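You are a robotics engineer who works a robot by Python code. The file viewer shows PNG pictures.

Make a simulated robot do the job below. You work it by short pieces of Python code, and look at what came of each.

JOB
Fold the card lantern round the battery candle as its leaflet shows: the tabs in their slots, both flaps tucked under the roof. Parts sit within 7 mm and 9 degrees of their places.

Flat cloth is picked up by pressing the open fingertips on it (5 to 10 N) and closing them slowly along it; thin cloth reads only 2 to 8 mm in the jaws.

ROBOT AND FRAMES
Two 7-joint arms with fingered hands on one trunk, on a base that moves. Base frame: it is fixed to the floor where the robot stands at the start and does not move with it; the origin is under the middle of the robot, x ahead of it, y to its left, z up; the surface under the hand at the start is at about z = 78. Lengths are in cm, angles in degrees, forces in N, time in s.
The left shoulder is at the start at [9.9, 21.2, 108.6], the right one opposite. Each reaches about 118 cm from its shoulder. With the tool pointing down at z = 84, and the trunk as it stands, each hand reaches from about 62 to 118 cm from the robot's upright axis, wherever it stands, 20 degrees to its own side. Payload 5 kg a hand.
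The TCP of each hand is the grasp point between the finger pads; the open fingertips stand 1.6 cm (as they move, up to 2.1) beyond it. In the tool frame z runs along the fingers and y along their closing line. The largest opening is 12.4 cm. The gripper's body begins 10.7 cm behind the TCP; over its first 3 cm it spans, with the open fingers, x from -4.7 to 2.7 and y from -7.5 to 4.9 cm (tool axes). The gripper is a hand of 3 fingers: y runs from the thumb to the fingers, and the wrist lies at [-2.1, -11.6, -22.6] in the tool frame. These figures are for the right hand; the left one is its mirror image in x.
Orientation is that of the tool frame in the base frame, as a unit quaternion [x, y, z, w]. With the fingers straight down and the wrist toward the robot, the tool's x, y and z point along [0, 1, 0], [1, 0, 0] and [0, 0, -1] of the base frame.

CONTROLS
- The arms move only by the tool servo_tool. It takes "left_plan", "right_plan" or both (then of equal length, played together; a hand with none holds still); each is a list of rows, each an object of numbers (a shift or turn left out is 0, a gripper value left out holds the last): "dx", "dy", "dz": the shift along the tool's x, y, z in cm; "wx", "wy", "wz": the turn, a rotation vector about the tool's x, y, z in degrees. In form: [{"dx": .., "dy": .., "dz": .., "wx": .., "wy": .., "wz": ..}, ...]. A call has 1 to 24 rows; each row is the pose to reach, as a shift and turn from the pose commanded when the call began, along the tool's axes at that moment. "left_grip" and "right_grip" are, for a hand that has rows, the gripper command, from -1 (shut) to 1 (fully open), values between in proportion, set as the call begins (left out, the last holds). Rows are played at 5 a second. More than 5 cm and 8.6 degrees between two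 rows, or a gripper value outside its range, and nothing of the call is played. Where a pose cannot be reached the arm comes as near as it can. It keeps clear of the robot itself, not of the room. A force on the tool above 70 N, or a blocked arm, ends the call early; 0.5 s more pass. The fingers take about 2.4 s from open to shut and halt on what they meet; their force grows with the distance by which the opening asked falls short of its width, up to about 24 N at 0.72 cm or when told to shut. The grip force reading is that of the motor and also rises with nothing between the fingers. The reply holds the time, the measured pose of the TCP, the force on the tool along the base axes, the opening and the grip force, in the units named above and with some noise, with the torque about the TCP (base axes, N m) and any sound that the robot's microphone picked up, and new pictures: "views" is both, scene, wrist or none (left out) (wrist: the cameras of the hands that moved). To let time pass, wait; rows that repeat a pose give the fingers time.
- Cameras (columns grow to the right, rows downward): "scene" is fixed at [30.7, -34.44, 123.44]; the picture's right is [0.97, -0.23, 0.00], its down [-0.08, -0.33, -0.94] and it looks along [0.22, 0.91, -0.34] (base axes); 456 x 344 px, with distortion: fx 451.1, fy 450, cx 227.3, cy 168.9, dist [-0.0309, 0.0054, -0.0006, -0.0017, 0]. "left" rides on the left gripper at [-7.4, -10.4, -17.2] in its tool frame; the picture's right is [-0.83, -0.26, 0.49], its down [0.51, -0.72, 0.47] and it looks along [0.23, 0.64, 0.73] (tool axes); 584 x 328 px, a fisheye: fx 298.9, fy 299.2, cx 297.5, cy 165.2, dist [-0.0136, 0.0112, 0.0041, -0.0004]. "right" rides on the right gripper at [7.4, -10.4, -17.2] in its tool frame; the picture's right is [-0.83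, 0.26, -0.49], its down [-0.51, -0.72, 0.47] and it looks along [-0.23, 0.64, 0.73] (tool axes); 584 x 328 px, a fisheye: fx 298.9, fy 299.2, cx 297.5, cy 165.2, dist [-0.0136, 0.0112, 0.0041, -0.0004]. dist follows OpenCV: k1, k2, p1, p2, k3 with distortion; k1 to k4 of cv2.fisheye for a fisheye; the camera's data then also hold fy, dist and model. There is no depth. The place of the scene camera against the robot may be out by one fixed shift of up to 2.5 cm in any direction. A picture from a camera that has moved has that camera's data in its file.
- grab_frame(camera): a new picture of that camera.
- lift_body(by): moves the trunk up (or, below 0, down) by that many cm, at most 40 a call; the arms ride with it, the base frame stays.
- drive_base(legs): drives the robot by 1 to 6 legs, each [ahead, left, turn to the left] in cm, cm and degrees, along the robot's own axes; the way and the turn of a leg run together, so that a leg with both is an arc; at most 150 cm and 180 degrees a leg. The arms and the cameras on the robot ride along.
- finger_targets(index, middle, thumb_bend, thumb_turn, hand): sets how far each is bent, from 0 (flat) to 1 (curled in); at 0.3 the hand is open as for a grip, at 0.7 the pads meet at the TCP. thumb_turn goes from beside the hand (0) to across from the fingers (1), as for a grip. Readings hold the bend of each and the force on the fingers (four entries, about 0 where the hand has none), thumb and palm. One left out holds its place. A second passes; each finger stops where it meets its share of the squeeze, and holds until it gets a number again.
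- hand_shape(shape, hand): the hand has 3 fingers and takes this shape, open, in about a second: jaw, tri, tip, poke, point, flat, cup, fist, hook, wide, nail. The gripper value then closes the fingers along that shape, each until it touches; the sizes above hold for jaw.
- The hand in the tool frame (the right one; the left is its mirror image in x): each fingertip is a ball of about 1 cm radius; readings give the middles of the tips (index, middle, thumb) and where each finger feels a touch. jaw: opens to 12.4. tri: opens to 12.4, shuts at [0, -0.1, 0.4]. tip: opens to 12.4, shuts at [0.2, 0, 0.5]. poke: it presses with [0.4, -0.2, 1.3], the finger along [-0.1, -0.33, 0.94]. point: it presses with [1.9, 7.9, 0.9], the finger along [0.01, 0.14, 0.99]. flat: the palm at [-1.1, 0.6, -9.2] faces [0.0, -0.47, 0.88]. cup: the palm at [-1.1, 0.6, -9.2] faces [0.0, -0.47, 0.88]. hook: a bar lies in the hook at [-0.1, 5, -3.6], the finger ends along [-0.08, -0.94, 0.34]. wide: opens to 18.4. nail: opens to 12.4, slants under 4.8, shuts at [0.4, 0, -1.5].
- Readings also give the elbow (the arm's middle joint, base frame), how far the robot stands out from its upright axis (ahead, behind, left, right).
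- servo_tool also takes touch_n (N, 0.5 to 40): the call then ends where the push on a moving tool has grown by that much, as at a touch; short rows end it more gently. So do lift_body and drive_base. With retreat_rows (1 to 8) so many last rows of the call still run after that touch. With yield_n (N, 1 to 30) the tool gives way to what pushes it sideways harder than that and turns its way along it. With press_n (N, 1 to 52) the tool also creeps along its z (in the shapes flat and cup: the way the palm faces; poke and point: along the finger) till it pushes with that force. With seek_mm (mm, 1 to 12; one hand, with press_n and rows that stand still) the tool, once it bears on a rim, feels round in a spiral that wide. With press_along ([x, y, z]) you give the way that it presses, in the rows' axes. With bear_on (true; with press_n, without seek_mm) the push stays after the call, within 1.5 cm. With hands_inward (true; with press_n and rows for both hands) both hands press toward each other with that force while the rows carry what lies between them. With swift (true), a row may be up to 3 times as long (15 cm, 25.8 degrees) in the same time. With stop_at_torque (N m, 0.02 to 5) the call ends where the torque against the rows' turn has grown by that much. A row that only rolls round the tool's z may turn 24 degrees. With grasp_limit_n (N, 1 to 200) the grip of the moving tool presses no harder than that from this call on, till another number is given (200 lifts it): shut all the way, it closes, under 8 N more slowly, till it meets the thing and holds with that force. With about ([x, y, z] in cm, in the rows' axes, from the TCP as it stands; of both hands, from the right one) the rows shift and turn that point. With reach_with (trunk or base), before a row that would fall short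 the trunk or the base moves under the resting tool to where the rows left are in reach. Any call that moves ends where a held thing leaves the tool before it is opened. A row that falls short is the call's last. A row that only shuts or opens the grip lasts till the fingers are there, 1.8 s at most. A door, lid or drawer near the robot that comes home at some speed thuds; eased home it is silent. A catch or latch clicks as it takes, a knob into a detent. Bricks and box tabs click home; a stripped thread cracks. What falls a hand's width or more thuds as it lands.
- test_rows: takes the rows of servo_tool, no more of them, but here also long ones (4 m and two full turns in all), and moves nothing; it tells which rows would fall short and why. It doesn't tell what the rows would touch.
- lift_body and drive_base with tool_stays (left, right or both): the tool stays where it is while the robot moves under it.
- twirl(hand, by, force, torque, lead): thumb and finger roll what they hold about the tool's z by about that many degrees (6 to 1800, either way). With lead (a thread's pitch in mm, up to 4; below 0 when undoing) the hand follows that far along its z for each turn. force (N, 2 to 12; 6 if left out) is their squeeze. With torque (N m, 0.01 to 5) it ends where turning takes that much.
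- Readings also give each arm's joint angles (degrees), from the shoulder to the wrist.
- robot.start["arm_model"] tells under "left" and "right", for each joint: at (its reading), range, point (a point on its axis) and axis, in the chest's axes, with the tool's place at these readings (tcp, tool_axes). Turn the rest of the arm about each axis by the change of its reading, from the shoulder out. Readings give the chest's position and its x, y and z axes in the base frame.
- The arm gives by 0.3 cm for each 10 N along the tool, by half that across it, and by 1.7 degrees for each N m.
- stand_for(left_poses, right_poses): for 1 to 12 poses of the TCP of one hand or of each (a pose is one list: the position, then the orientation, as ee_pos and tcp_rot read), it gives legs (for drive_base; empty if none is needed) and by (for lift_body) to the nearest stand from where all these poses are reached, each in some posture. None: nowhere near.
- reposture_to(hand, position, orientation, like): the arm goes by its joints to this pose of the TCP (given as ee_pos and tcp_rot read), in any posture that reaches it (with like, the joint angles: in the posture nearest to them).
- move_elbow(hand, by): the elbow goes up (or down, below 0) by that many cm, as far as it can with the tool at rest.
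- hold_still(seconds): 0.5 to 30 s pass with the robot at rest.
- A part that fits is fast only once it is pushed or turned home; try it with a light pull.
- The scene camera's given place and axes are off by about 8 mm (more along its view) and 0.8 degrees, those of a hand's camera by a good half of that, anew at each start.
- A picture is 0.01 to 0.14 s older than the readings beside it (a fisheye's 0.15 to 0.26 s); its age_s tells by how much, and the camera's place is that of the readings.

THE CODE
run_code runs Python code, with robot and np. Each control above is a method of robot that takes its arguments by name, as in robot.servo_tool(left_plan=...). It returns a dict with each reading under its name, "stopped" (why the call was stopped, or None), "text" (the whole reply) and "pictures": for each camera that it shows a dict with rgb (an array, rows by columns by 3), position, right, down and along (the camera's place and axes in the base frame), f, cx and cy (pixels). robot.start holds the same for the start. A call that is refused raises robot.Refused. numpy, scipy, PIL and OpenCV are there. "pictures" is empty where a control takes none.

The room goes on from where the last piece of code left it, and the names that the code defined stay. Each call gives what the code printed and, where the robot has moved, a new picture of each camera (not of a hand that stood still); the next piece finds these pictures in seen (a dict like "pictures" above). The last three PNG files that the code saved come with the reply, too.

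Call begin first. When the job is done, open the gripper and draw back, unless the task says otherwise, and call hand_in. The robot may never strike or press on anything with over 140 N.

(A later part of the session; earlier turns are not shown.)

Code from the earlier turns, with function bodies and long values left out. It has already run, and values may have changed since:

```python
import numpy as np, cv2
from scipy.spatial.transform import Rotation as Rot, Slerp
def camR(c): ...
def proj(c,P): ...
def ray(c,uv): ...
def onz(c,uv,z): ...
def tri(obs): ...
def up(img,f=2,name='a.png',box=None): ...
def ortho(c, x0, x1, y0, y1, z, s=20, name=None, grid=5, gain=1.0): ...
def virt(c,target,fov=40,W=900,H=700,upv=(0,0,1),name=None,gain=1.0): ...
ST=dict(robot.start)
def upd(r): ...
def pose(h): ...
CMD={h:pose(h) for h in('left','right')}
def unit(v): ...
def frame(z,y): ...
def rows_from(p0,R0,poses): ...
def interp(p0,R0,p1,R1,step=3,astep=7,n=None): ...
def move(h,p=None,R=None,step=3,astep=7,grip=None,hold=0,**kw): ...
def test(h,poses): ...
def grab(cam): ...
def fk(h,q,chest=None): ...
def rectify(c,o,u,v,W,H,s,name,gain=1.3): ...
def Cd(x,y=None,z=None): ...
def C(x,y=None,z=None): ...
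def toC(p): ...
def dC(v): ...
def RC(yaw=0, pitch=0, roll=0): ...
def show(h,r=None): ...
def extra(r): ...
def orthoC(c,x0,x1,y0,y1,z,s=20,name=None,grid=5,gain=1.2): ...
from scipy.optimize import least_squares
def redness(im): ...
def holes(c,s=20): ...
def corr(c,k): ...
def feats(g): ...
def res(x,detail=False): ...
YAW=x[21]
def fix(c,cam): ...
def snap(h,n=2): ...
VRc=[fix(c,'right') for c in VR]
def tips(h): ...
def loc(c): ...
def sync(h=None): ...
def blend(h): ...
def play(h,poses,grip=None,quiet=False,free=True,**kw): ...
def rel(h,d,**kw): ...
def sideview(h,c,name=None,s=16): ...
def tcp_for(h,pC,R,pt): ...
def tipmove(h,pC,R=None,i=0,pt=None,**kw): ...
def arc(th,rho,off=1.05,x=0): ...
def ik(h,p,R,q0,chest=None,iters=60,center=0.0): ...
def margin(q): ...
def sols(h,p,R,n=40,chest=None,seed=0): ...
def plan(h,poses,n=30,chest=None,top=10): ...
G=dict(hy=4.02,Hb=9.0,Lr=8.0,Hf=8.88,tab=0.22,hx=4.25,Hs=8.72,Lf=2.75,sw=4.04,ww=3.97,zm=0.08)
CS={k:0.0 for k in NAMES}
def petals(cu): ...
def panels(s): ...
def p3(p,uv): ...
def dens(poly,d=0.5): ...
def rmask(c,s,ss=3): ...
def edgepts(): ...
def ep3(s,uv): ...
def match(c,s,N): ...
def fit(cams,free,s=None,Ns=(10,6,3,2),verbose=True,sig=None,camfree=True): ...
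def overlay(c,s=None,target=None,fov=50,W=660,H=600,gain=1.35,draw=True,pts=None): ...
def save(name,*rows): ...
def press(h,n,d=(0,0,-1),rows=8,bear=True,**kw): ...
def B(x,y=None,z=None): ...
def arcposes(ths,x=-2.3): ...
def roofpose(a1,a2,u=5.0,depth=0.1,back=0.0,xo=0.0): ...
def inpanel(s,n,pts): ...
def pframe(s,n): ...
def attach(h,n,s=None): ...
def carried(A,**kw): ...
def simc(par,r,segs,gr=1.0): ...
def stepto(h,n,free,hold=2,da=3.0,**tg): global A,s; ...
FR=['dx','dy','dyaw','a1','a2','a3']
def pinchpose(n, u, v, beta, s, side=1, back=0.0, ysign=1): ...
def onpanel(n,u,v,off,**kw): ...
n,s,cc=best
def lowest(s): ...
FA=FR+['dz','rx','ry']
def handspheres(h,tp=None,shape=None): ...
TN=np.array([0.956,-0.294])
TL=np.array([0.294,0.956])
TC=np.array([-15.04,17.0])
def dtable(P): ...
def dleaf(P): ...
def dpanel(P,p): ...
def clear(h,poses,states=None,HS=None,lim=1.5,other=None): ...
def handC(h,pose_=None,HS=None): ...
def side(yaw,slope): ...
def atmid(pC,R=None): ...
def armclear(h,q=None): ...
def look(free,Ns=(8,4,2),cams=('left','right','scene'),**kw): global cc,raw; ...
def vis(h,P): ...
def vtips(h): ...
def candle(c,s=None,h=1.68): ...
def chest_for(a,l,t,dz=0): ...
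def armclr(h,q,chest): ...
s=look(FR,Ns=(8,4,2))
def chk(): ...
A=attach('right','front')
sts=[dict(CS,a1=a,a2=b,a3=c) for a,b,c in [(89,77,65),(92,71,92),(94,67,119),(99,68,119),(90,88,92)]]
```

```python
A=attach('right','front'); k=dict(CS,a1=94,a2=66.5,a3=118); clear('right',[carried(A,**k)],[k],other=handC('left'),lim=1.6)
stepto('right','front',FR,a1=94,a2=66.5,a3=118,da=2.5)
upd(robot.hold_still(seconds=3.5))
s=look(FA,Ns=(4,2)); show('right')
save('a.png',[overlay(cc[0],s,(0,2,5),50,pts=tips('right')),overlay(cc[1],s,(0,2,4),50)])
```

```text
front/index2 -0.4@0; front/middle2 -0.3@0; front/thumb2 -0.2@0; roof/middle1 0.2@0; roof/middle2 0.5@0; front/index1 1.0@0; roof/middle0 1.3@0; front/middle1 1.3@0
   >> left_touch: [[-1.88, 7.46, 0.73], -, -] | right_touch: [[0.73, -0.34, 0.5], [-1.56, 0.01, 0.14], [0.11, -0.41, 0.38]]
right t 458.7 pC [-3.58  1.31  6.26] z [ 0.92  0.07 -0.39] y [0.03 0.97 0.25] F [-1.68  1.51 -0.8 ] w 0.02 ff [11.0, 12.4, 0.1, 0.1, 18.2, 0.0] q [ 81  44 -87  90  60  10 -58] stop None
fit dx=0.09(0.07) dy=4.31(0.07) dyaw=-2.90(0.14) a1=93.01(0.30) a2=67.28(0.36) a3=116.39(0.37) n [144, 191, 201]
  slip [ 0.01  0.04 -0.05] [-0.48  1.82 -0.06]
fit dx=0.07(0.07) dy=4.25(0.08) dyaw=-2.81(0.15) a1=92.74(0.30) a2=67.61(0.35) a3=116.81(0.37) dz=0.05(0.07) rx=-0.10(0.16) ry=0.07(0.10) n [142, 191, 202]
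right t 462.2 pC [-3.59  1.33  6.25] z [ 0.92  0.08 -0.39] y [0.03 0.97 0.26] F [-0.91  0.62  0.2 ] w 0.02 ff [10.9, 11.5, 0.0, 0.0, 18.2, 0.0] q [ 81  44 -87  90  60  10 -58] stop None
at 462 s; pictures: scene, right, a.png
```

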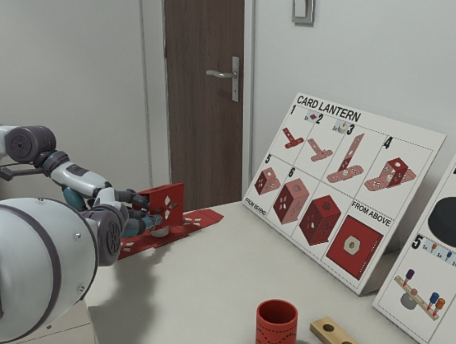

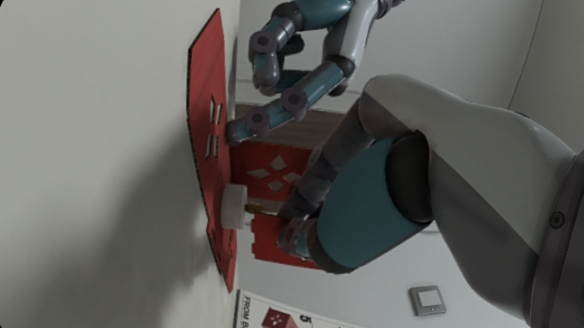

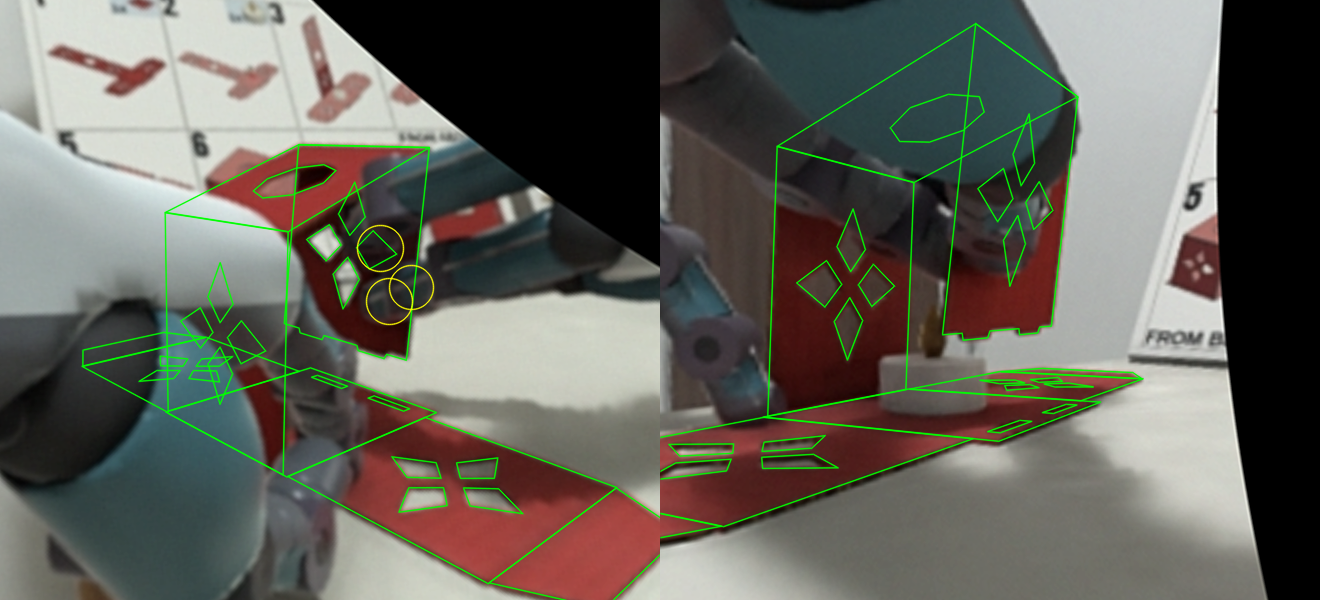

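```python
def tabpos(s):
    P=panels(dict(s,dx=0,dy=0,dyaw=0,rx=0,ry=0,dz=0))['front']; return p3(P,[G['Hf']+G['tab'],0])[1:]
def solve_tab(y,z,direction=270):
    f=lambda a: np.r_[tabpos(dict(CS,a1=a[0],a2=a[1],a3=a[2]))-[y,z],(sum(a)-direction)*0.1]
    a=least_squares(f,[90,85,95]).x; return dict(a1=a[0],a2=a[1],a3=a[2])
print(solve_tab(-4.03,1.2),solve_tab(-4.03,0.0))
stepto('right','front',FR,da=2.5,**solve_tab(-4.03,1.3,269)); print(tabpos(CS))
stepto('right','front',FR,da=1.0,**solve_tab(-4.03,0.6,269.5)); print(tabpos(CS))
chk()
def zoom(c,t,fov,draw,s=None): return overlay(c,s or CS,B(*t),fov,W=660,H=420,gain=1.7,draw=draw)
save('a.png',[zoom(cc[0],(0,-4,0.7),18,False),zoom(cc[1],(0,-4,0.7),22,False)],[zoom(cc[0],(0,-4,0.7),18,True),zoom(cc[1],(0,-4,0.7),22,True)],[zoom(cc[2],(0,-4,0.7),8,False),zoom(cc[2],(0,-4,0.7),8,True)])
```

```text
{'a1': np.float64(90.91517648240097), 'a2': np.float64(80.30467055916144), 'a3': np.float64(98.78015295843366)} {'a1': np.float64(90.31847290087714), 'a2': np.float64(89.53729176307274), 'a3': np.float64(90.14423533604305)}
   >> left_touch: [[-1.9, 7.6, 0.76], -, -] | right_touch: [[0.73, -0.13, 0.49], [-1.73, -0.13, 0.32], [-0.01, -0.41, 0.26]]
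right t 465.5 pC [-3.47  0.74  4.86] z [ 0.91  0.03 -0.41] y [0.03 0.99 0.14] F [-0.56 -0.6  -0.6 ] w 0.02 ff [12.2, 6.5, 0.1, 0.1, 18.8, 0.0] q [ 79  44 -84  91  58   4 -62] stop None
fit dx=0.11(0.07) dy=4.29(0.07) dyaw=-2.57(0.15) a1=92.77(0.30) a2=78.14(0.39) a3=102.92(0.42) n [117, 152, 197]
  slip [-0.03 -0.05 -0.01] [ 0.33 -4.83  0.01]
[-3.71  1.25]
   >> left_touch: [[-1.91, 7.54, 0.71], -, -] | right_touch: [[0.68, -0.24, 0.53], [-1.67, -0.07, 0.14], [0.12, -0.4, 0.3]]
right t 467.8 pC [-3.5   0.69  4.26] z [ 0.91 -0.   -0.41] y [0.03 1.   0.06] F [-0.57  0.2  -0.4 ] w 0.02 ff [12.3, 6.3, 0.0, 0.0, 18.5, 0.1] q [ 76  43 -80  91  56  -1 -65] stop None
fit dx=0.13(0.07) dy=4.40(0.07) dyaw=-1.97(0.15) a1=91.02(0.32) a2=83.92(0.38) a3=95.18(0.45) n [111, 143, 200]
  slip [ 0.09 -0.05 -0.02] [ 0.6  -0.63 -0.  ]
[-4.09  0.68]
fit dx=0.14(0.07) dy=4.33(0.09) dyaw=-2.03(0.17) a1=91.02(0.38) a2=83.79(0.46) a3=95.75(0.62) dz=0.01(0.07) rx=-0.00(0.23) ry=-0.48(0.12) n [108, 50, 201]
left t 467.8 pC [-7.8  14.91 -1.34] z [ 0.14 -0.24 -0.96] y [ 0.48 -0.83  0.28] F [ 0.74 -0.53  8.4 ] w 11.91 ff [8.4, 0.0, 0.1, 0.1, 0.1, 0.0] q [ 62  38 -55  91  64 -36 -15] stop None
at 468 s; pictures: scene, right, left, a.png
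```

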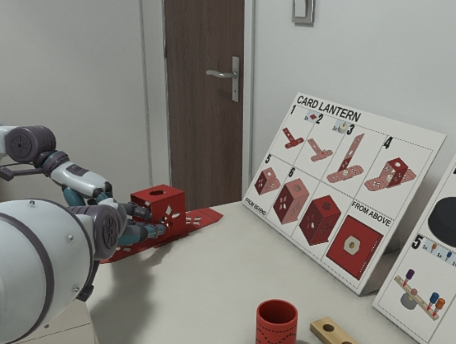

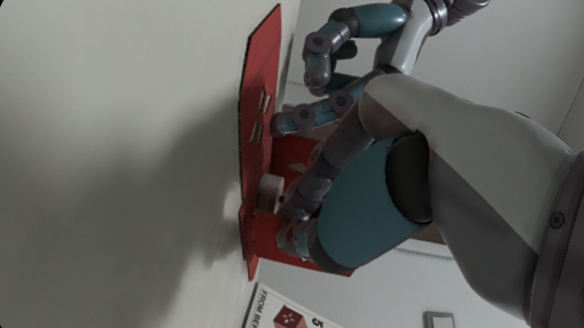

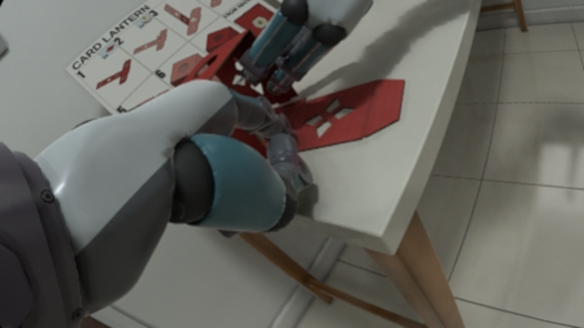

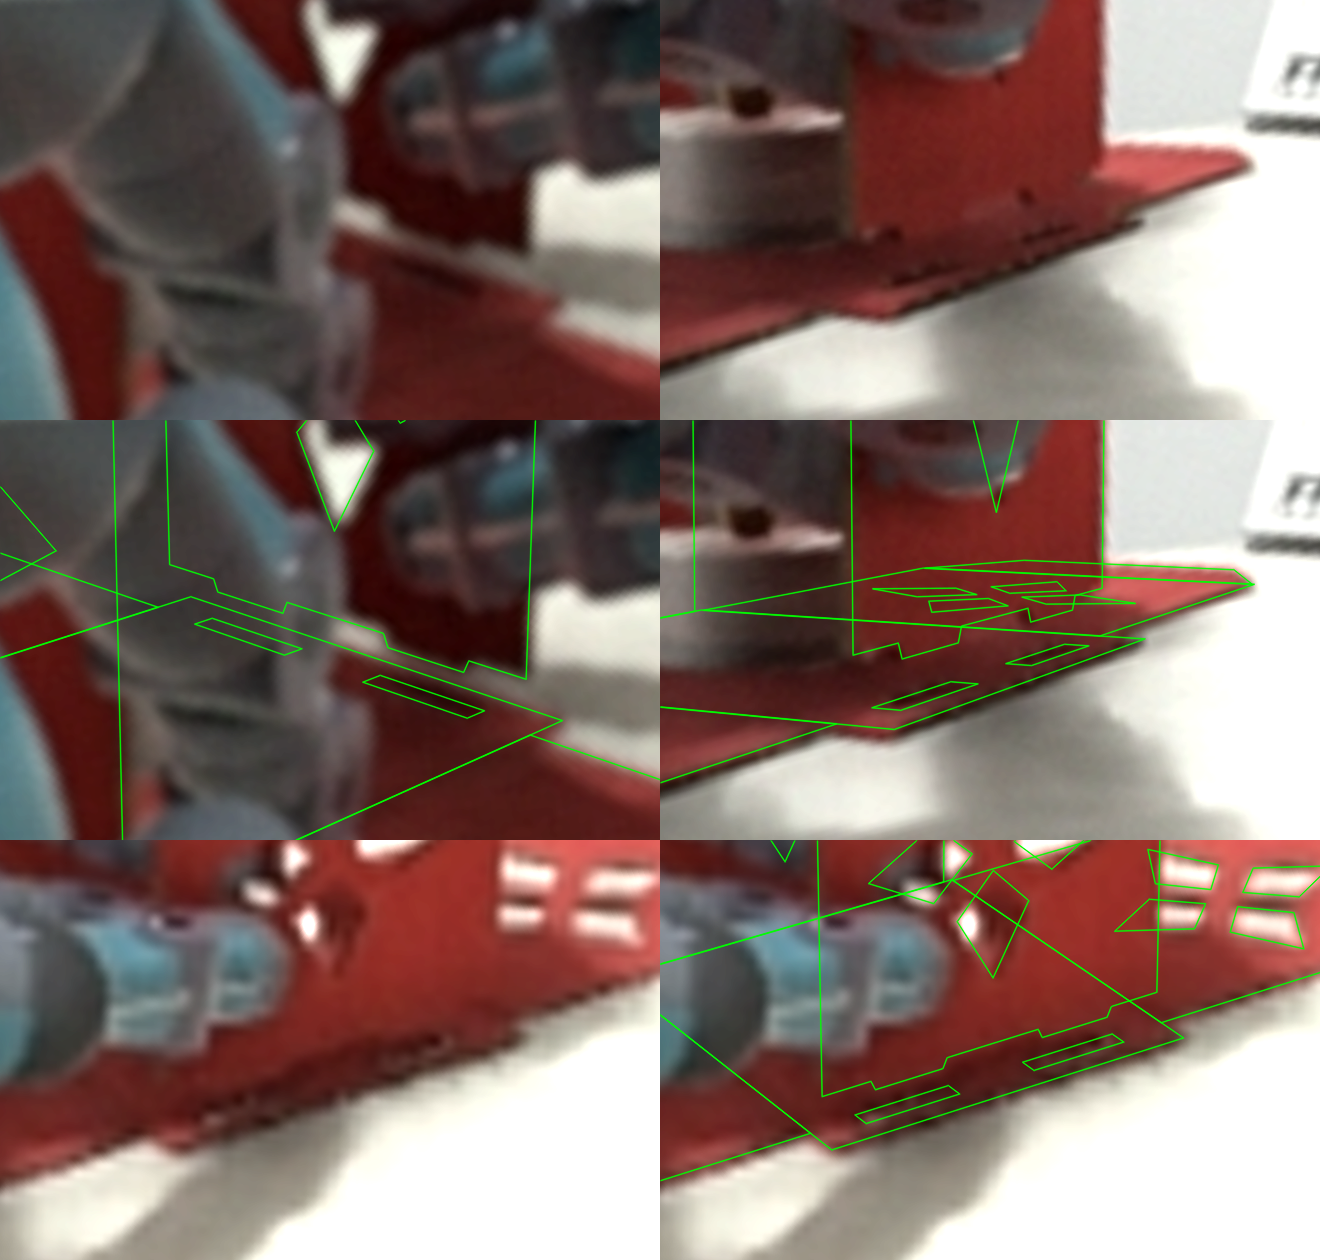

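```python
print(toC(cc[1]['position']))
p,R=CMD['right']
r=play('right',interp(p,R,p+Cd(0,0.04,-0.62),R,step=0.07)+[(p+Cd(0,0.04,-0.62),R)]*2,free=False)
s=look(FR,Ns=(6,3,2),**solve_tab(-4.03,0.1,270)); CS.update(s); print(tabpos(CS))
save('a.png',[zoom(cc[0],(0,-4,0.7),18,False),zoom(cc[1],(0,-4,0.7),22,False)],[zoom(cc[0],(0,-4,0.7),18,True),zoom(cc[1],(0,-4,0.7),22,True)])
print(r['text'][-400:])
```

```text
[-22.06  -9.28   4.01]
   >> left_touch: [[-1.85, 7.51, 0.66], -, -] | right_touch: [[0.74, -0.18, 0.54], [-1.72, -0.09, 0.11], [0.0, -0.41, 0.3]] | heard: click, click
right t 470.3 pC [-3.56  0.83  3.52] z [ 0.91 -0.   -0.41] y [0.03 1.   0.06] F [-0.81 -0.01 -0.3 ] w 0.02 ff [12.4, 5.9, 0.0, 0.0, 18.7, 0.0] q [ 76  43 -81  90  56  -1 -65] stop None
fit dx=0.15(0.07) dy=4.43(0.08) dyaw=-1.97(0.16) a1=90.70(0.33) a2=88.80(0.39) a3=91.12(0.47) n [101, 129, 177]
[-3.99  0.05]
, 90.4, 55.5, -0.9, -65.0]
right_elbow: [5.92, -10.88, 105.97]
right joints allow a turn about the tool's z of: [270.0, -230.0]
trunk travel left (down, up): [-47.0, 9.4]
robot x, y, heading: [-44.61, 25.88, 19.0]
stands out: [86.3, 26.0, 58.1, 59.8]
chest position: [-40.52, 27.47, 128.71]
chest axes: [[0.8683, 0.2955, -0.3984], [-0.3222, 0.9467, 0.0], [0.3771, 0.1284, 0.9172]]
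heard: click, click
at 470 s; pictures: scene, right, left, a.png
```

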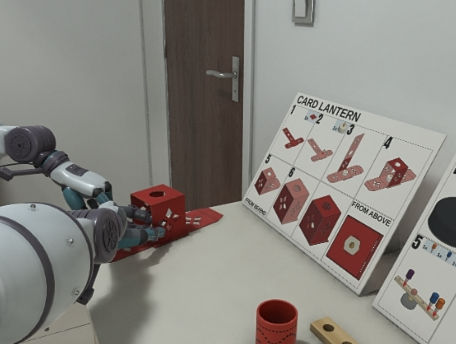

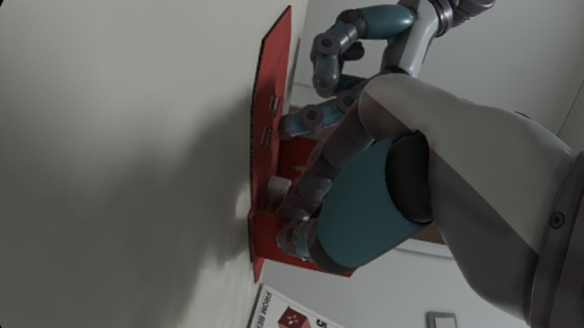

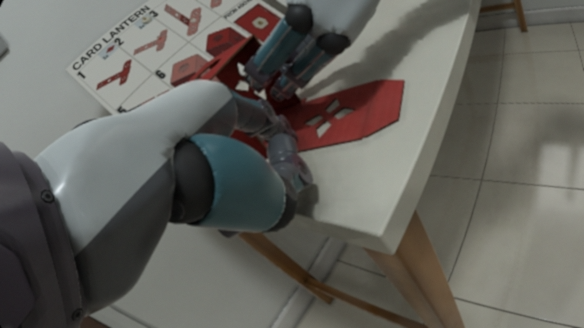

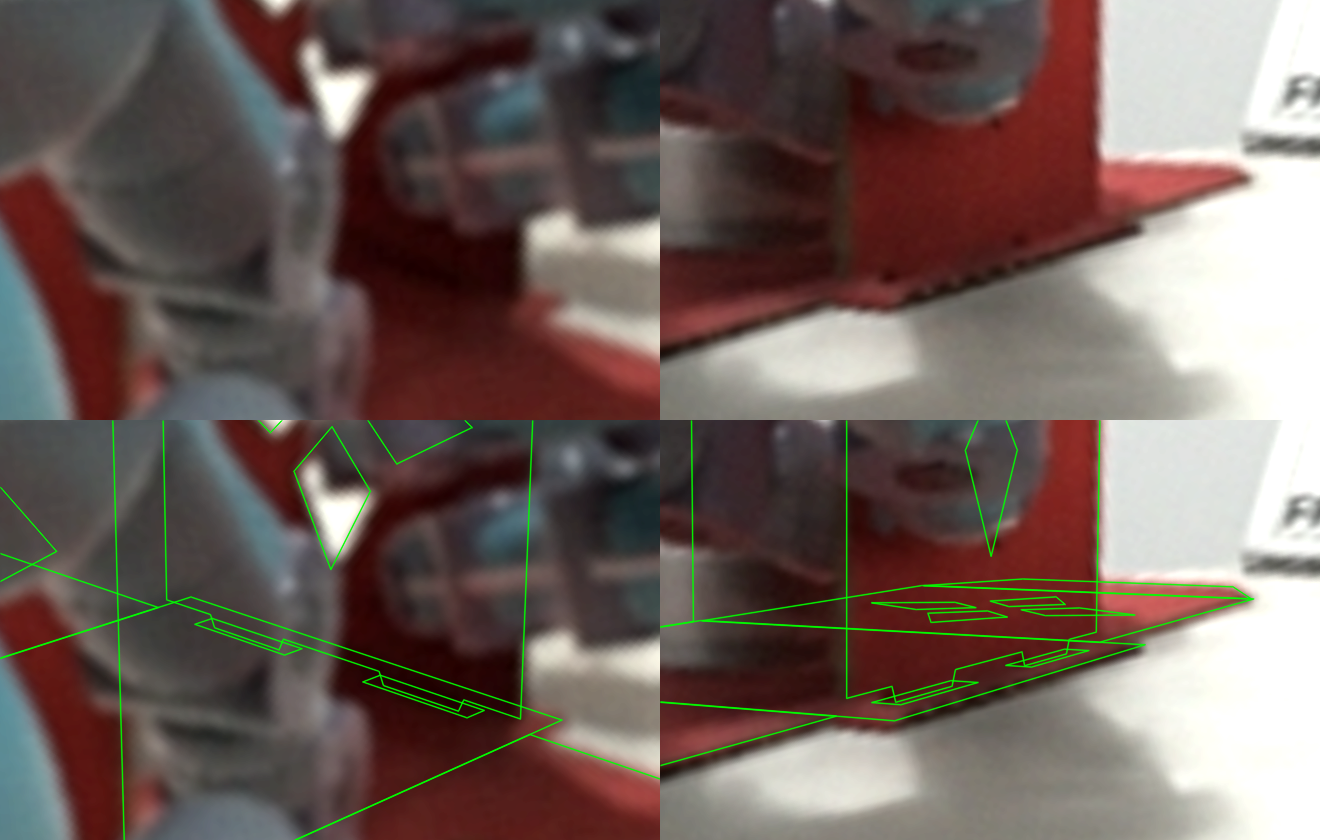

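```python
rel('right',[0,0,-0.14],step=0.05,hold=2,free=False)
move('right',grip=-0.72,hold=4); print(ST['right_fingertips'])
p,R=CMD['right']; pb=p-R.apply([0,0,5.5]); path=interp(p,R,pb,R,step=0.6); clear('right',path,other=handC('left'),lim=0.8)
play('right',path)
move('right',pb+Cd(-4,-8,8),R,hold=1)
move('right',C(-10,-10,13),RC(25,15),hold=2)
s=look(FR,Ns=(6,3,2)); CS.update(s); print(tabpos(CS))
save('a.png',[overlay(cc[1],s,B(0,0,4),40,draw=False),overlay(cc[1],s,B(0,0,4),40)])
save('b.png',[candle(c,s) for c in cc[1:2]])
```

```text
>> left_touch: [[-1.91, 7.61, 0.73], -, -] | right_touch: [[0.69, -0.21, 0.5], [-1.69, -0.12, 0.21], [0.01, -0.41, 0.23]]
right t 471.6 pC [-3.55  0.73  3.5 ] z [ 0.91 -0.   -0.42] y [0.03 1.   0.06] F [-0.13 -0.84  0.4 ] w 0.02 ff [12.5, 5.3, 0.1, 0.1, 18.6, 0.0] q [ 76  43 -81  90  55  -1 -65] stop None
   >> left_touch: [[-1.89, 7.51, 0.73], -, -]
right t 474.1 pC [-3.55  0.74  3.46] z [ 0.91 -0.   -0.41] y [0.03 1.   0.06] F [0.43 0.56 0.6 ] w 1.72 ff [0.1, 0.1, 0.1, 0.1, 0.0, 0.0] q [ 76  43 -80  90  55  -2 -65] stop None
[[0.82, 1.88, 0.53], [-1.53, 1.74, 0.36], [-0.07, -2.04, 0.41]]
front/thumb2 0.6@0
   >> left_touch: [[-1.93, 7.54, 0.68], -, -]
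right t 476.6 pC [-8.66  0.74  5.58] z [ 0.91 -0.   -0.41] y [0.03 1.   0.06] F [-0.32  0.86  0.9 ] w 1.72 ff [0.1, 0.0, 0.0, 0.1, 0.0, 0.0] q [ 66  47 -69 100  49  -8 -64] stop None
   >> left_touch: [[-1.89, 7.39, 0.68], -, -]
right t 478.1 pC [-12.55  -7.44  13.82] z [ 0.91 -0.01 -0.41] y [0.03 1.   0.06] F [0.35 0.83 0.2 ] w 1.72 ff [0.1, 0.0, 0.0, 0.0, 0.0, 0.1] q [ 78  61 -78 109  64  -5 -69] stop None
   >> left_touch: [[-1.94, 7.65, 0.68], -, -]
right t 481.1 pC [-10.05 -10.03  12.98] z [ 0.23  0.11 -0.97] y [0.88 0.41 0.26] F [-0.04  1.17 -0.3 ] w 1.72 ff [0.0, 0.0, 0.0, 0.1, 0.0, 0.0] q [ 62  45 -41 102  56 -51   3] stop None
fit dx=0.16(0.06) dy=4.37(0.08) dyaw=-2.01(0.13) a1=91.61(0.25) a2=88.60(0.38) a3=91.89(0.73) n [124, 194, 190]
[-3.9  -0.05]
at 481 s; pictures: scene, right, a.png, b.png
```

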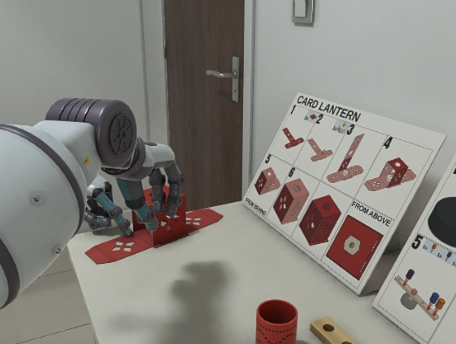

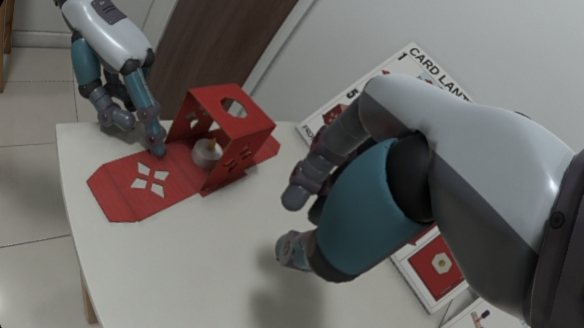

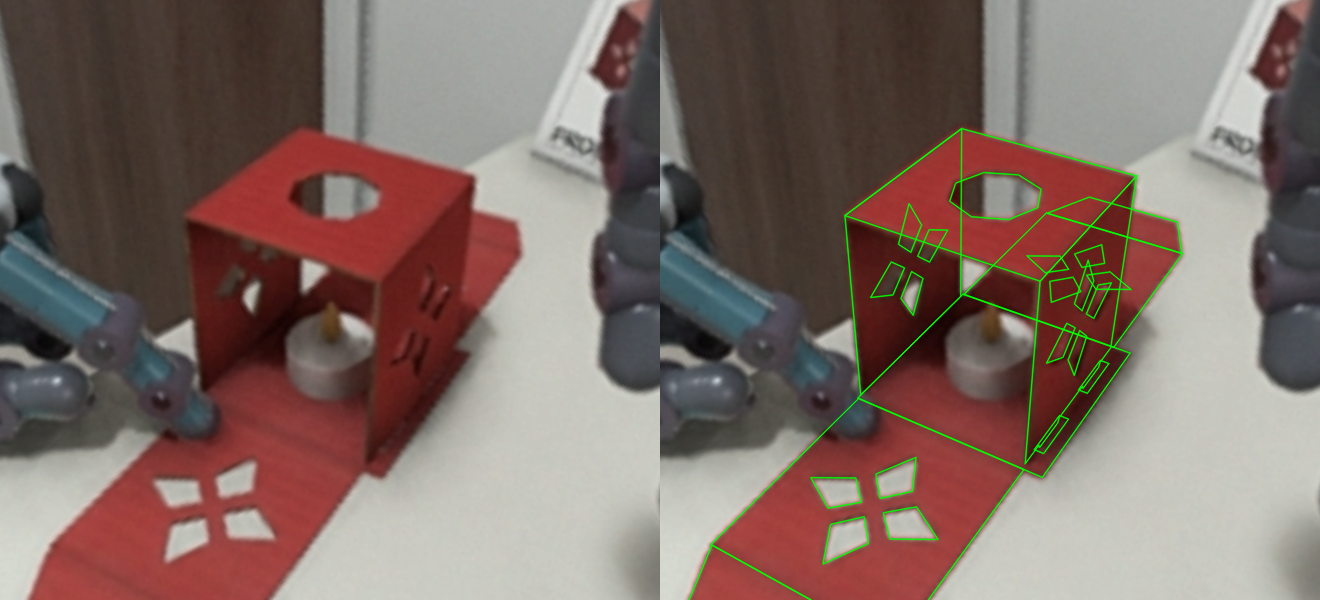

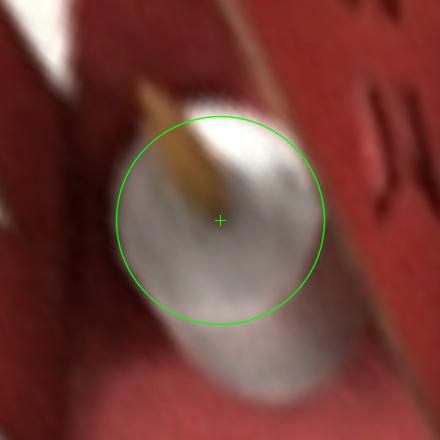

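```python
sync('left'); rel('left',[-0.1,0.1,1.2],step=0.2,hold=1); rel('left',[-3,4,9],step=2)
upd(robot.hand_shape(shape='jaw',hand='left'))
move('left',C(-4,14,16),RC(-45,0),grip=0.8,hold=6,grasp_limit_n=200)
move('right',C(-12,-16,16),RC(25,20),hold=1)
s=look(FR,Ns=(6,3,2)); CS.update(s); print(ST['left_fingertips'])
a=orthoC(VRc[0],-20,28,-5,22,0,20,grid=5); b=orthoC(cc[1],-20,28,-5,22,0,20,grid=5)
for im in (a,b):
    f=lambda q:(int((22-q[1])*20),int((28-q[0])*20))
    cv2.line(im,f(TC),f(TC+TN*45),(0,255,0),1); cv2.line(im,f(TC),f(TC-TL*25),(0,255,0),1)
save('a.png',[a,b])
```

```text
left t 483.0 pC [-8.29 15.11 -0.71] z [ 0.13 -0.22 -0.97] y [ 0.48 -0.84  0.26] F [-0.31 -0.97  0.3 ] w 11.91 ff [0.0, 0.1, 0.0, 0.0, 0.0, 0.1] q [ 62  38 -55  92  63 -39 -13] stop None
left t 484.8 pC [-10.97  18.92   8.38] z [ 0.13 -0.22 -0.97] y [ 0.48 -0.84  0.26] F [-0.09  0.05 -0.9 ] w 11.91 ff [0.0, 0.1, 0.1, 0.0, 0.0, 0.0] q [ 63  46 -51 104  64 -45  -7] stop None
left t 487.9 pC [-3.93 13.85 15.63] z [-0.    0.01 -1.  ] y [ 0.71 -0.7  -0.01] F [-0.14  0.77 -0.2 ] w 11.16 ff [0.1, 0.1, 0.1, 0.0, 0.0, 0.1] q [ 79  33 -54  94  53 -70  14] stop None
right t 489.8 pC [-12.05 -15.89  15.95] z [ 0.31  0.14 -0.94] y [0.85 0.39 0.34] F [ 0.3  -0.28  0.4 ] w 1.72 ff [0.1, 0.0, 0.0, 0.0, 0.0, 0.1] q [ 59  53 -37 104  64 -44  -2] stop None
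fit dx=-0.23(0.06) dy=4.80(0.08) dyaw=-2.26(0.12) a1=91.12(0.21) a2=89.38(0.31) a3=90.92(0.52) n [225, 213, 190]
[[-0.83, 6.53, 0.49], [1.41, 6.53, 0.49], [-0.02, -6.67, 0.41]]
at 490 s; pictures: scene, right, left, a.png
```

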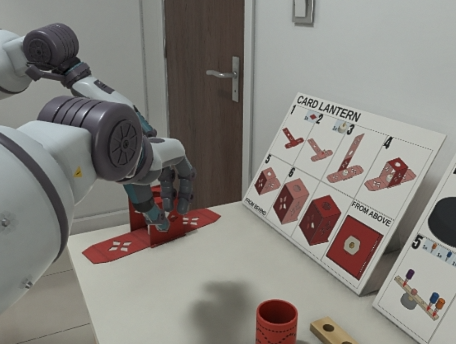

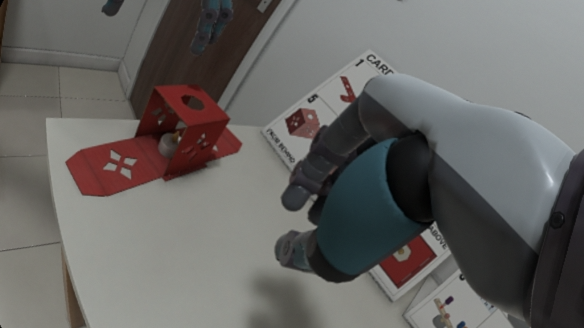

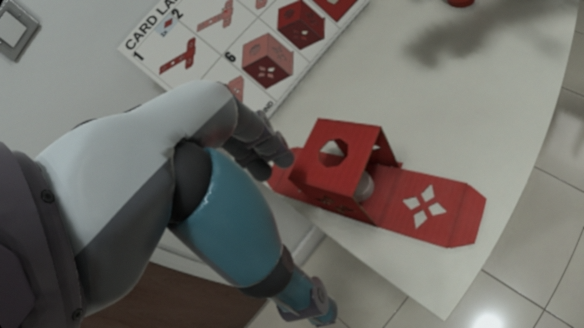

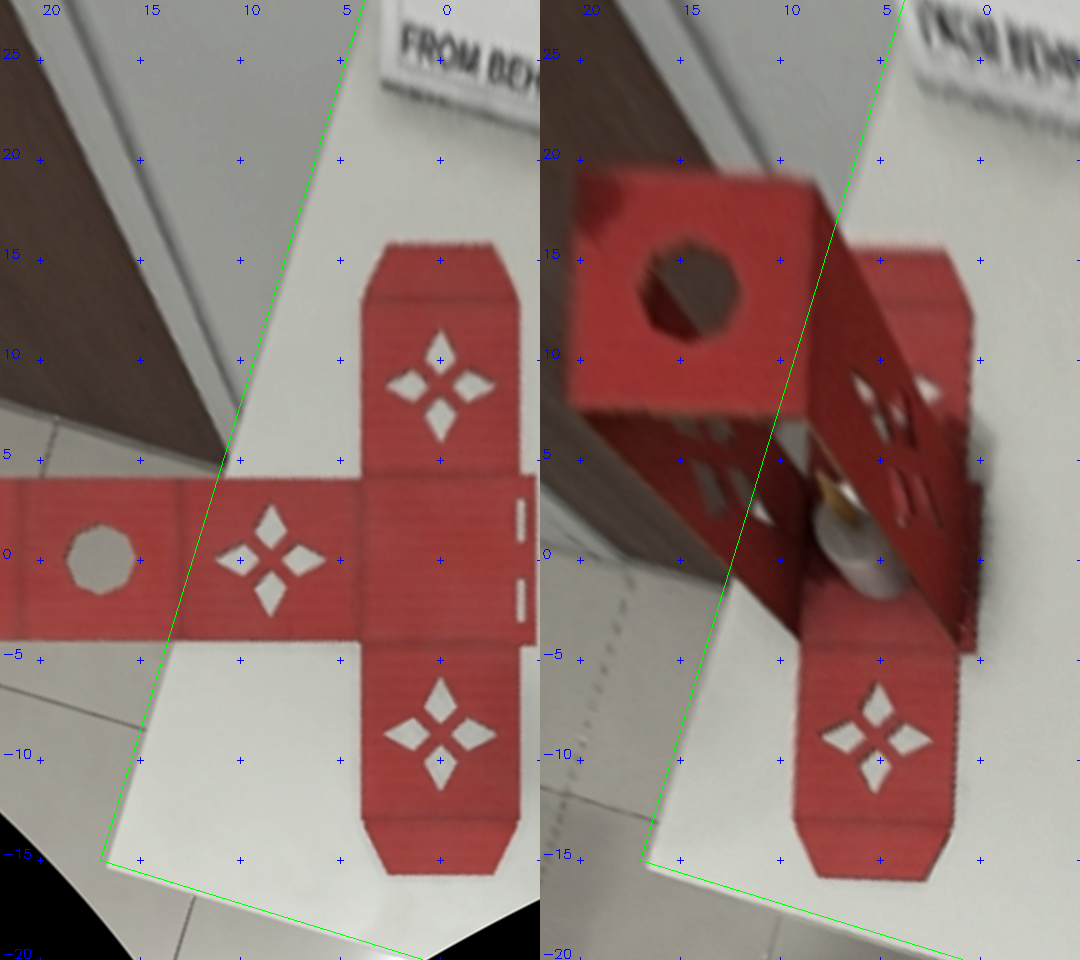

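```python
TC=np.array([-15.25,16.8])
def boxgrip(s,z=8.35,flip=False):
    R=RC(s['dyaw']+(90 if flip else -90)); o=Rot.from_euler('z',s['dyaw'],degrees=True).apply([0,0,z])+[s['dx'],s['dy'],0]
    return C(o),R
tgt=TC+16*TN-10.55*TL; print(tgt)
T5=dict(CS,dx=tgt[0],dy=tgt[1],dyaw=72.9)
test('left',[boxgrip(CS,13),boxgrip(CS),boxgrip(T5)])
move('left',*boxgrip(CS,13),hold=1)
move('left',*boxgrip(CS),step=1,hold=1)
move('left',grip=-1,hold=8,grasp_limit_n=5)
s=look(FR,Ns=(6,3,2)); CS.update(s); print(vtips('left'))
save('a.png',[overlay(cc[1],s,B(0,0,5),40,pts=vtips('left')),overlay(cc[2],s,B(0,0,5),20,pts=vtips('left'))])
```

```text
[-3.06  2.01]
every row is in reach
left fingertips at the last pose, as now bent (base frame): [[43.2, 48.9, 85.6], [42.8, 51.2, 85.6], [30.2, 46.9, 85.7]]
left t 492.6 pC [-0.18  4.84 12.72] z [-0.01  0.   -1.  ] y [-0.04 -1.   -0.  ] F [-0.64 -0.33 -0.2 ] w 11.16 ff [0.1, 0.0, 0.0, 0.0, 0.1, 0.0] q [ 87  17 -56  61  83 -74 -50] stop None
left t 494.3 pC [-0.22  4.58  8.08] z [-0.01  0.   -1.  ] y [-0.04 -1.   -0.  ] F [-0.7   0.39  0.  ] w 11.16 ff [0.1, 0.0, 0.1, 0.0, 0.0, 0.1] q [ 85  16 -56  59  82 -72 -53] stop None
   >> left_touch: [[-0.92, 3.94, 0.52], [1.46, 3.86, 0.42], [-0.06, -4.27, 0.36]]
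left t 497.4 pC [-0.2  4.6  8.1] z [-0.01  0.   -1.  ] y [-0.04 -1.   -0.  ] F [0.37 0.25 0.7 ] w 7.74 ff [3.2, 1.5, 0.1, 0.0, 4.8, 0.1] q [ 85  16 -56  59  82 -72 -53] stop None
fit dx=-0.16(0.06) dy=5.08(0.08) dyaw=-2.44(0.12) a1=91.50(0.26) a2=89.41(0.26) a3=90.55(0.52) n [181, 212, 182]
[[-1.13 -0.09  7.43]
 [ 1.21 -0.19  7.46]
 [-0.    9.76  7.6 ]]
at 497 s; pictures: scene, left, a.png
```

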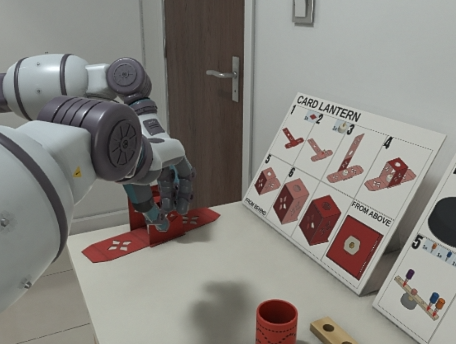

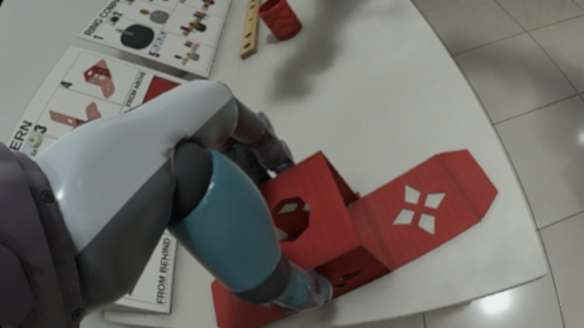

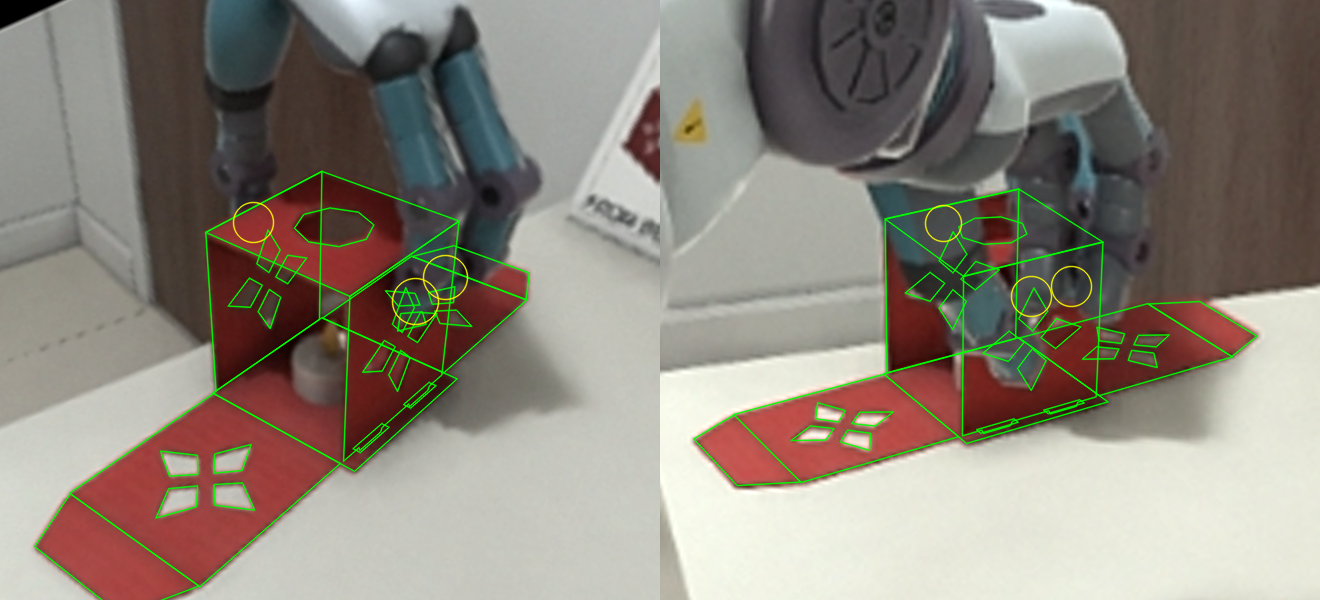

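```python
def carrybox(h,dx,dy,dyaw,lift=0.12,da=2.5,dl=0.4):
    A=attach(h,'floor'); n=int(max(abs(dyaw-CS['dyaw'])/da,np.hypot(dx-CS['dx'],dy-CS['dy'])/dl,3)*1.3)
    ts=(1-np.cos(np.linspace(0,np.pi,n+1)[1:]))/2
    ps=[carried(A,dz=lift)]+[carried(A,dz=lift,dx=CS['dx']+(dx-CS['dx'])*t,dy=CS['dy']+(dy-CS['dy'])*t,dyaw=CS['dyaw']+(dyaw-CS['dyaw'])*t) for t in ts]
    ps+=[carried(A,dx=dx,dy=dy,dyaw=dyaw)]*2
    r=play(h,ps,free=False); CS.update(dx=dx,dy=dy,dyaw=dyaw); return r
carrybox('left',tgt[0],tgt[1],72.9)
s=look(FR,Ns=(14,8,4,2)); CS.update(s)
print('edge at u =',-(np.array([CS['dx'],CS['dy']])-TC)@TL-4.25)
save('a.png',[overlay(cc[1],s,B(0,0,4),50),overlay(cc[0],s,B(0,0,4),70)])
```

```text
>> left_touch: [[-0.9, 3.86, 0.47], [1.42, 3.92, 0.48], [0.05, -4.26, 0.33]]
   >> left_touch: [[-0.92, 3.9, 0.49], [1.53, 3.88, 0.41], [-0.02, -4.33, 0.3]]
left t 506.3 pC [-2.74  1.79  8.13] z [-0.  0. -1.] y [ 0.96 -0.29 -0.  ] F [ 0.52 -0.29  1.2 ] w 7.72 ff [3.4, 1.6, 0.1, 0.1, 5.2, 0.1] q [ 77  16 -59  84  26 -76  47] stop None
fit dx=-2.89(0.06) dy=1.77(0.07) dyaw=72.21(0.10) a1=91.38(0.28) a2=89.75(0.21) a3=90.54(0.39) n [180, 239, 196]
edge at u = 6.484313923072401
at 506 s; pictures: scene, left, a.png
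```

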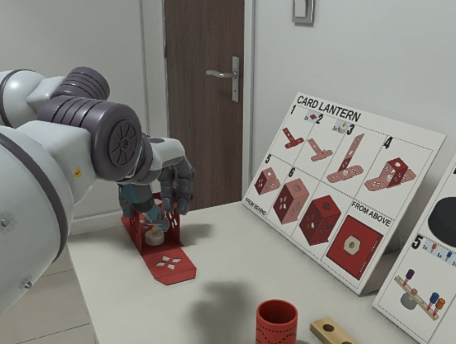

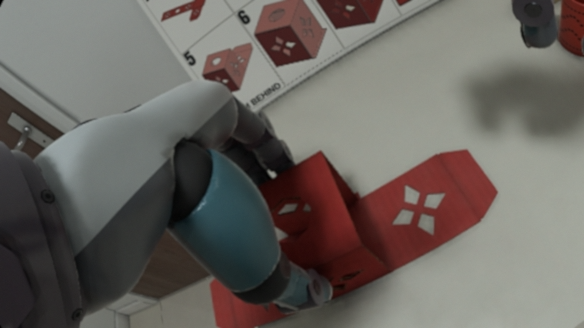

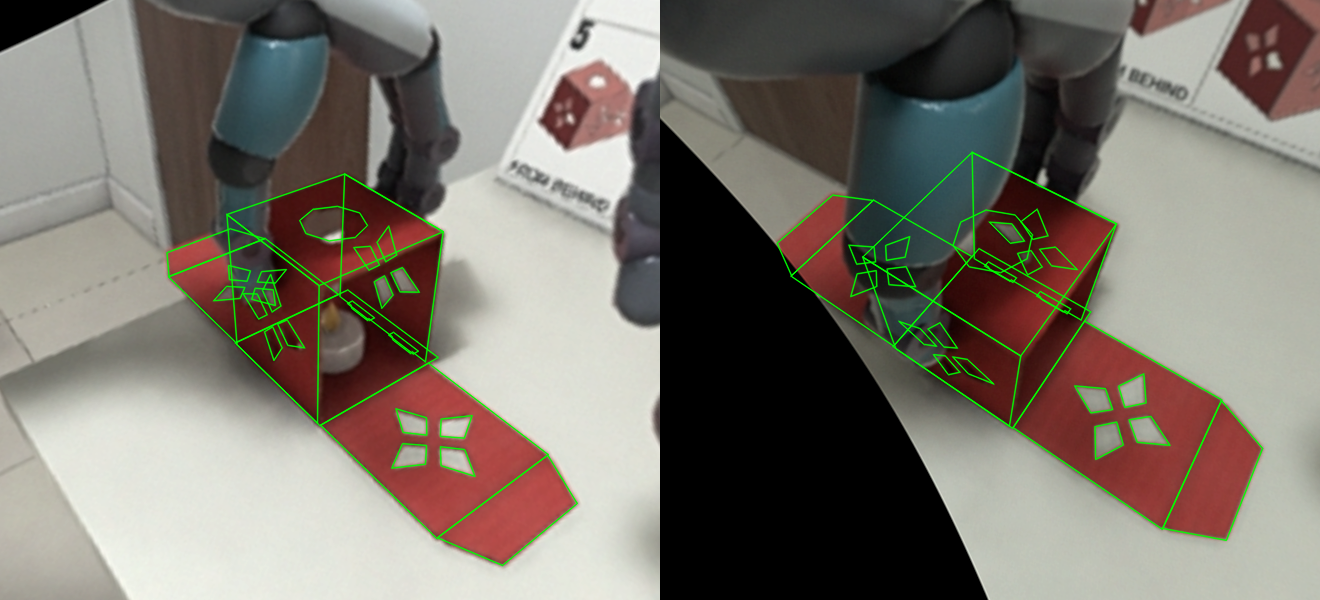

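```python
move('left',grip=0.8,hold=4); rel('left',[0,0,9],step=1.5,hold=1)
s=look(FR,Ns=(6,3,2)); CS.update(s)
SIDE=1
def psi(): return CS['dyaw']+(0 if SIDE>0 else 180)
def W(xi,eta=None,z=None):
    if eta is None: xi,eta,z=xi
    return B(SIDE*(4.25+xi),SIDE*eta,z)
def toW(P):
    q=Rot.from_euler('z',-CS['dyaw'],degrees=True).apply(np.asarray(P)-[CS['dx'],CS['dy'],0]); return np.stack([q[...,0]*SIDE-4.25,q[...,1]*SIDE,q[...,2]],-1)
def RW(yaw,pitch,roll=0): return RC(psi()+yaw,pitch,roll)
def wallpt(th,a,b,eta):
    t=np.radians(th); L=G['Hs']+a; return W(L*np.cos(t)+b*np.sin(t),eta,G['zm']+L*np.sin(t)-b*np.cos(t))
def flappt(th,ph,s_,b,eta):
    t=np.radians(th); f=np.radians(th+ph); return W(G['Hs']*np.cos(t)+s_*np.cos(f)+b*np.sin(f),eta,G['zm']+G['Hs']*np.sin(t)+s_*np.sin(f)-b*np.cos(f))
def P_(h,pC,R,pt): return (tcp_for(h,pC,R,np.array(pt,float)),R)
tpR=[[1.9,7.7,0],[-1.38,-0.96,-6.87],[2.27,3.69,-3.11]]; tpF=[[-1.65,11.8,-2.92],[1.46,-0.84,-6.87],[-2.29,3.71,-3.23]]
HR=[P_('right',W(5.5,2.2,1.15),RW(-90,15),tpR[0]),P_('right',W(-3.5,2.9,10.3),RW(-90,15),tpR[0])]
phs=[-10,0,30,60,90,122]
LF=[P_('left',flappt(0,f,2.1,1.3,1.3),RW(-160,np.interp(f,[0,60,122],[42,25,5])),tpF[0]) for f in phs]
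LT=[P_('left',wallpt(t,-0.9,1.15,0),RW(-170,np.interp(t,[0,45,72,90],[85,78,52,60])),[0,-2.6,0.4]) for t in (0,25,50,72,90)]
k1,k2=('s1','f1')
clear('right',[HR[0]]*len(phs),[dict(CS,f1=max(f,0)) for f in phs],HS=handspheres('right',tpR))
clear('left',LF,[dict(CS,f1=max(f,0)) for f in phs],HS=handspheres('left',tpF),other=handC('right',HR[0],handspheres('right',tpR)))
cp0,cR0=np.array(ST['chest position']),np.array(ST['chest axes']).T
b0=np.r_[ST['robot x, y, heading'][:2],0]; h0=ST['robot x, y, heading'][2]; print(toC(b0+[0,0,78]),h0-YAW)
def chest_at(xc,yc,hd,dz=0):
    Rz=Rot.from_euler('z',hd+YAW-h0,degrees=True).as_matrix(); b=C(xc,yc,0)*[1,1,0]; return (b+[0,0,dz]+Rz@(cp0-b0),Rz@cR0)
for xc,yc,hd,dz in [(-85,22,-10,0),(-75,45,-25,0),(-68,58,-38,0),(-68,58,-38,-10),(-58,70,-48,-10),(-58,70,-48,0),(-45,80,-58,-10)]:
    ch=chest_at(xc,yc,hd,dz); out=[]
    for h,path,seeds in(('right',HR,[[70,45,-60,100,30,-50,40]]),('left',LF,[[26,37,-2,87,123,-49,-94],[60,45,-50,90,60,-40,-20]]),('left',LT,[[26,37,-2,87,123,-49,-94],[60,45,-50,90,60,-40,-20]])):
        for q0 in seeds:
            q=np.array(q0,float); m=[];c=[];E=0
            for p,R in path:
                q,e,_=ik(h,p,R,q,ch,iters=30); m.append(margin(q)); c.append(armclr(h,q,ch)); E=max(E,e)
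            out.append('m%.0f c%.0f e%.1f'%(min(m),min(c),E))
    print((xc,yc,hd,dz),out)
```

```text
left t 508.7 pC [-2.74  1.79  8.11] z [-0.  0. -1.] y [ 0.96 -0.29 -0.  ] F [ 0.73  0.28 -0.2 ] w 11.05 ff [0.1, 0.0, 0.0, 0.0, 0.0, 0.0] q [ 77  16 -59  84  26 -76  47] stop None
left t 510.3 pC [-2.65  1.71 17.12] z [-0.  0. -1.] y [ 0.96 -0.29 -0.  ] F [ 0.23  0.21 -0.1 ] w 11.06 ff [0.0, 0.0, 0.0, 0.1, 0.0, 0.0] q [ 82  16 -56  88  30 -84  46] stop None
fit dx=-2.91(0.06) dy=1.79(0.07) dyaw=72.27(0.10) a1=91.24(0.22) a2=89.58(0.21) a3=90.78(0.40) n [179, 250, 201]
far/index2 -0.0@0; table/index2 0.2@0; farflap/index2 0.7@5; farflap/index1 1.0@5; table/thumb1 1.3@0; table/thumb2 1.3@0
farflap/index2 -0.4@1; farflap/index1 -0.1@0; far/index2 1.4@5; otherhand/index2 1.4@5
[-84.89  21.92   0.  ] -10.142146933350713
(-85, 22, -10, 0) ['m30 c14 e0.0', 'm0 c21 e147.4', 'm15 c22 e1.9', 'm0 c14 e129.4', 'm0 c14 e130.1']
(-75, 45, -25, 0) ['m29 c16 e0.0', 'm45 c29 e0.0', 'm40 c30 e0.0', 'm22 c18 e0.0', 'm20 c18 e0.0']
(-68, 58, -38, 0) ['m36 c18 e0.0', 'm48 c32 e0.0', 'm42 c32 e0.0', 'm25 c20 e0.0', 'm21 c20 e0.0']
(-68, 58, -38, -10) ['m31 c17 e0.0', 'm43 c32 e0.0', 'm43 c33 e0.0', 'm26 c20 e0.0', 'm22 c20 e0.0']
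(-58, 70, -48, -10) ['m36 c18 e0.0', 'm36 c32 e0.0', 'm36 c32 e0.0', 'm28 c21 e0.0', 'm27 c21 e0.0']
(-58, 70, -48, 0) ['m42 c19 e0.0', 'm43 c32 e0.0', 'm43 c32 e0.0', 'm26 c21 e0.0', 'm24 c21 e0.0']
(-45, 80, -58, -10) ['m40 c19 e0.0', 'm0 c34 e23.5', 'm29 c32 e0.0', 'm22 c22 e0.0', 'm31 c22 e0.0']
at 510 s; pictures: scene, left
```

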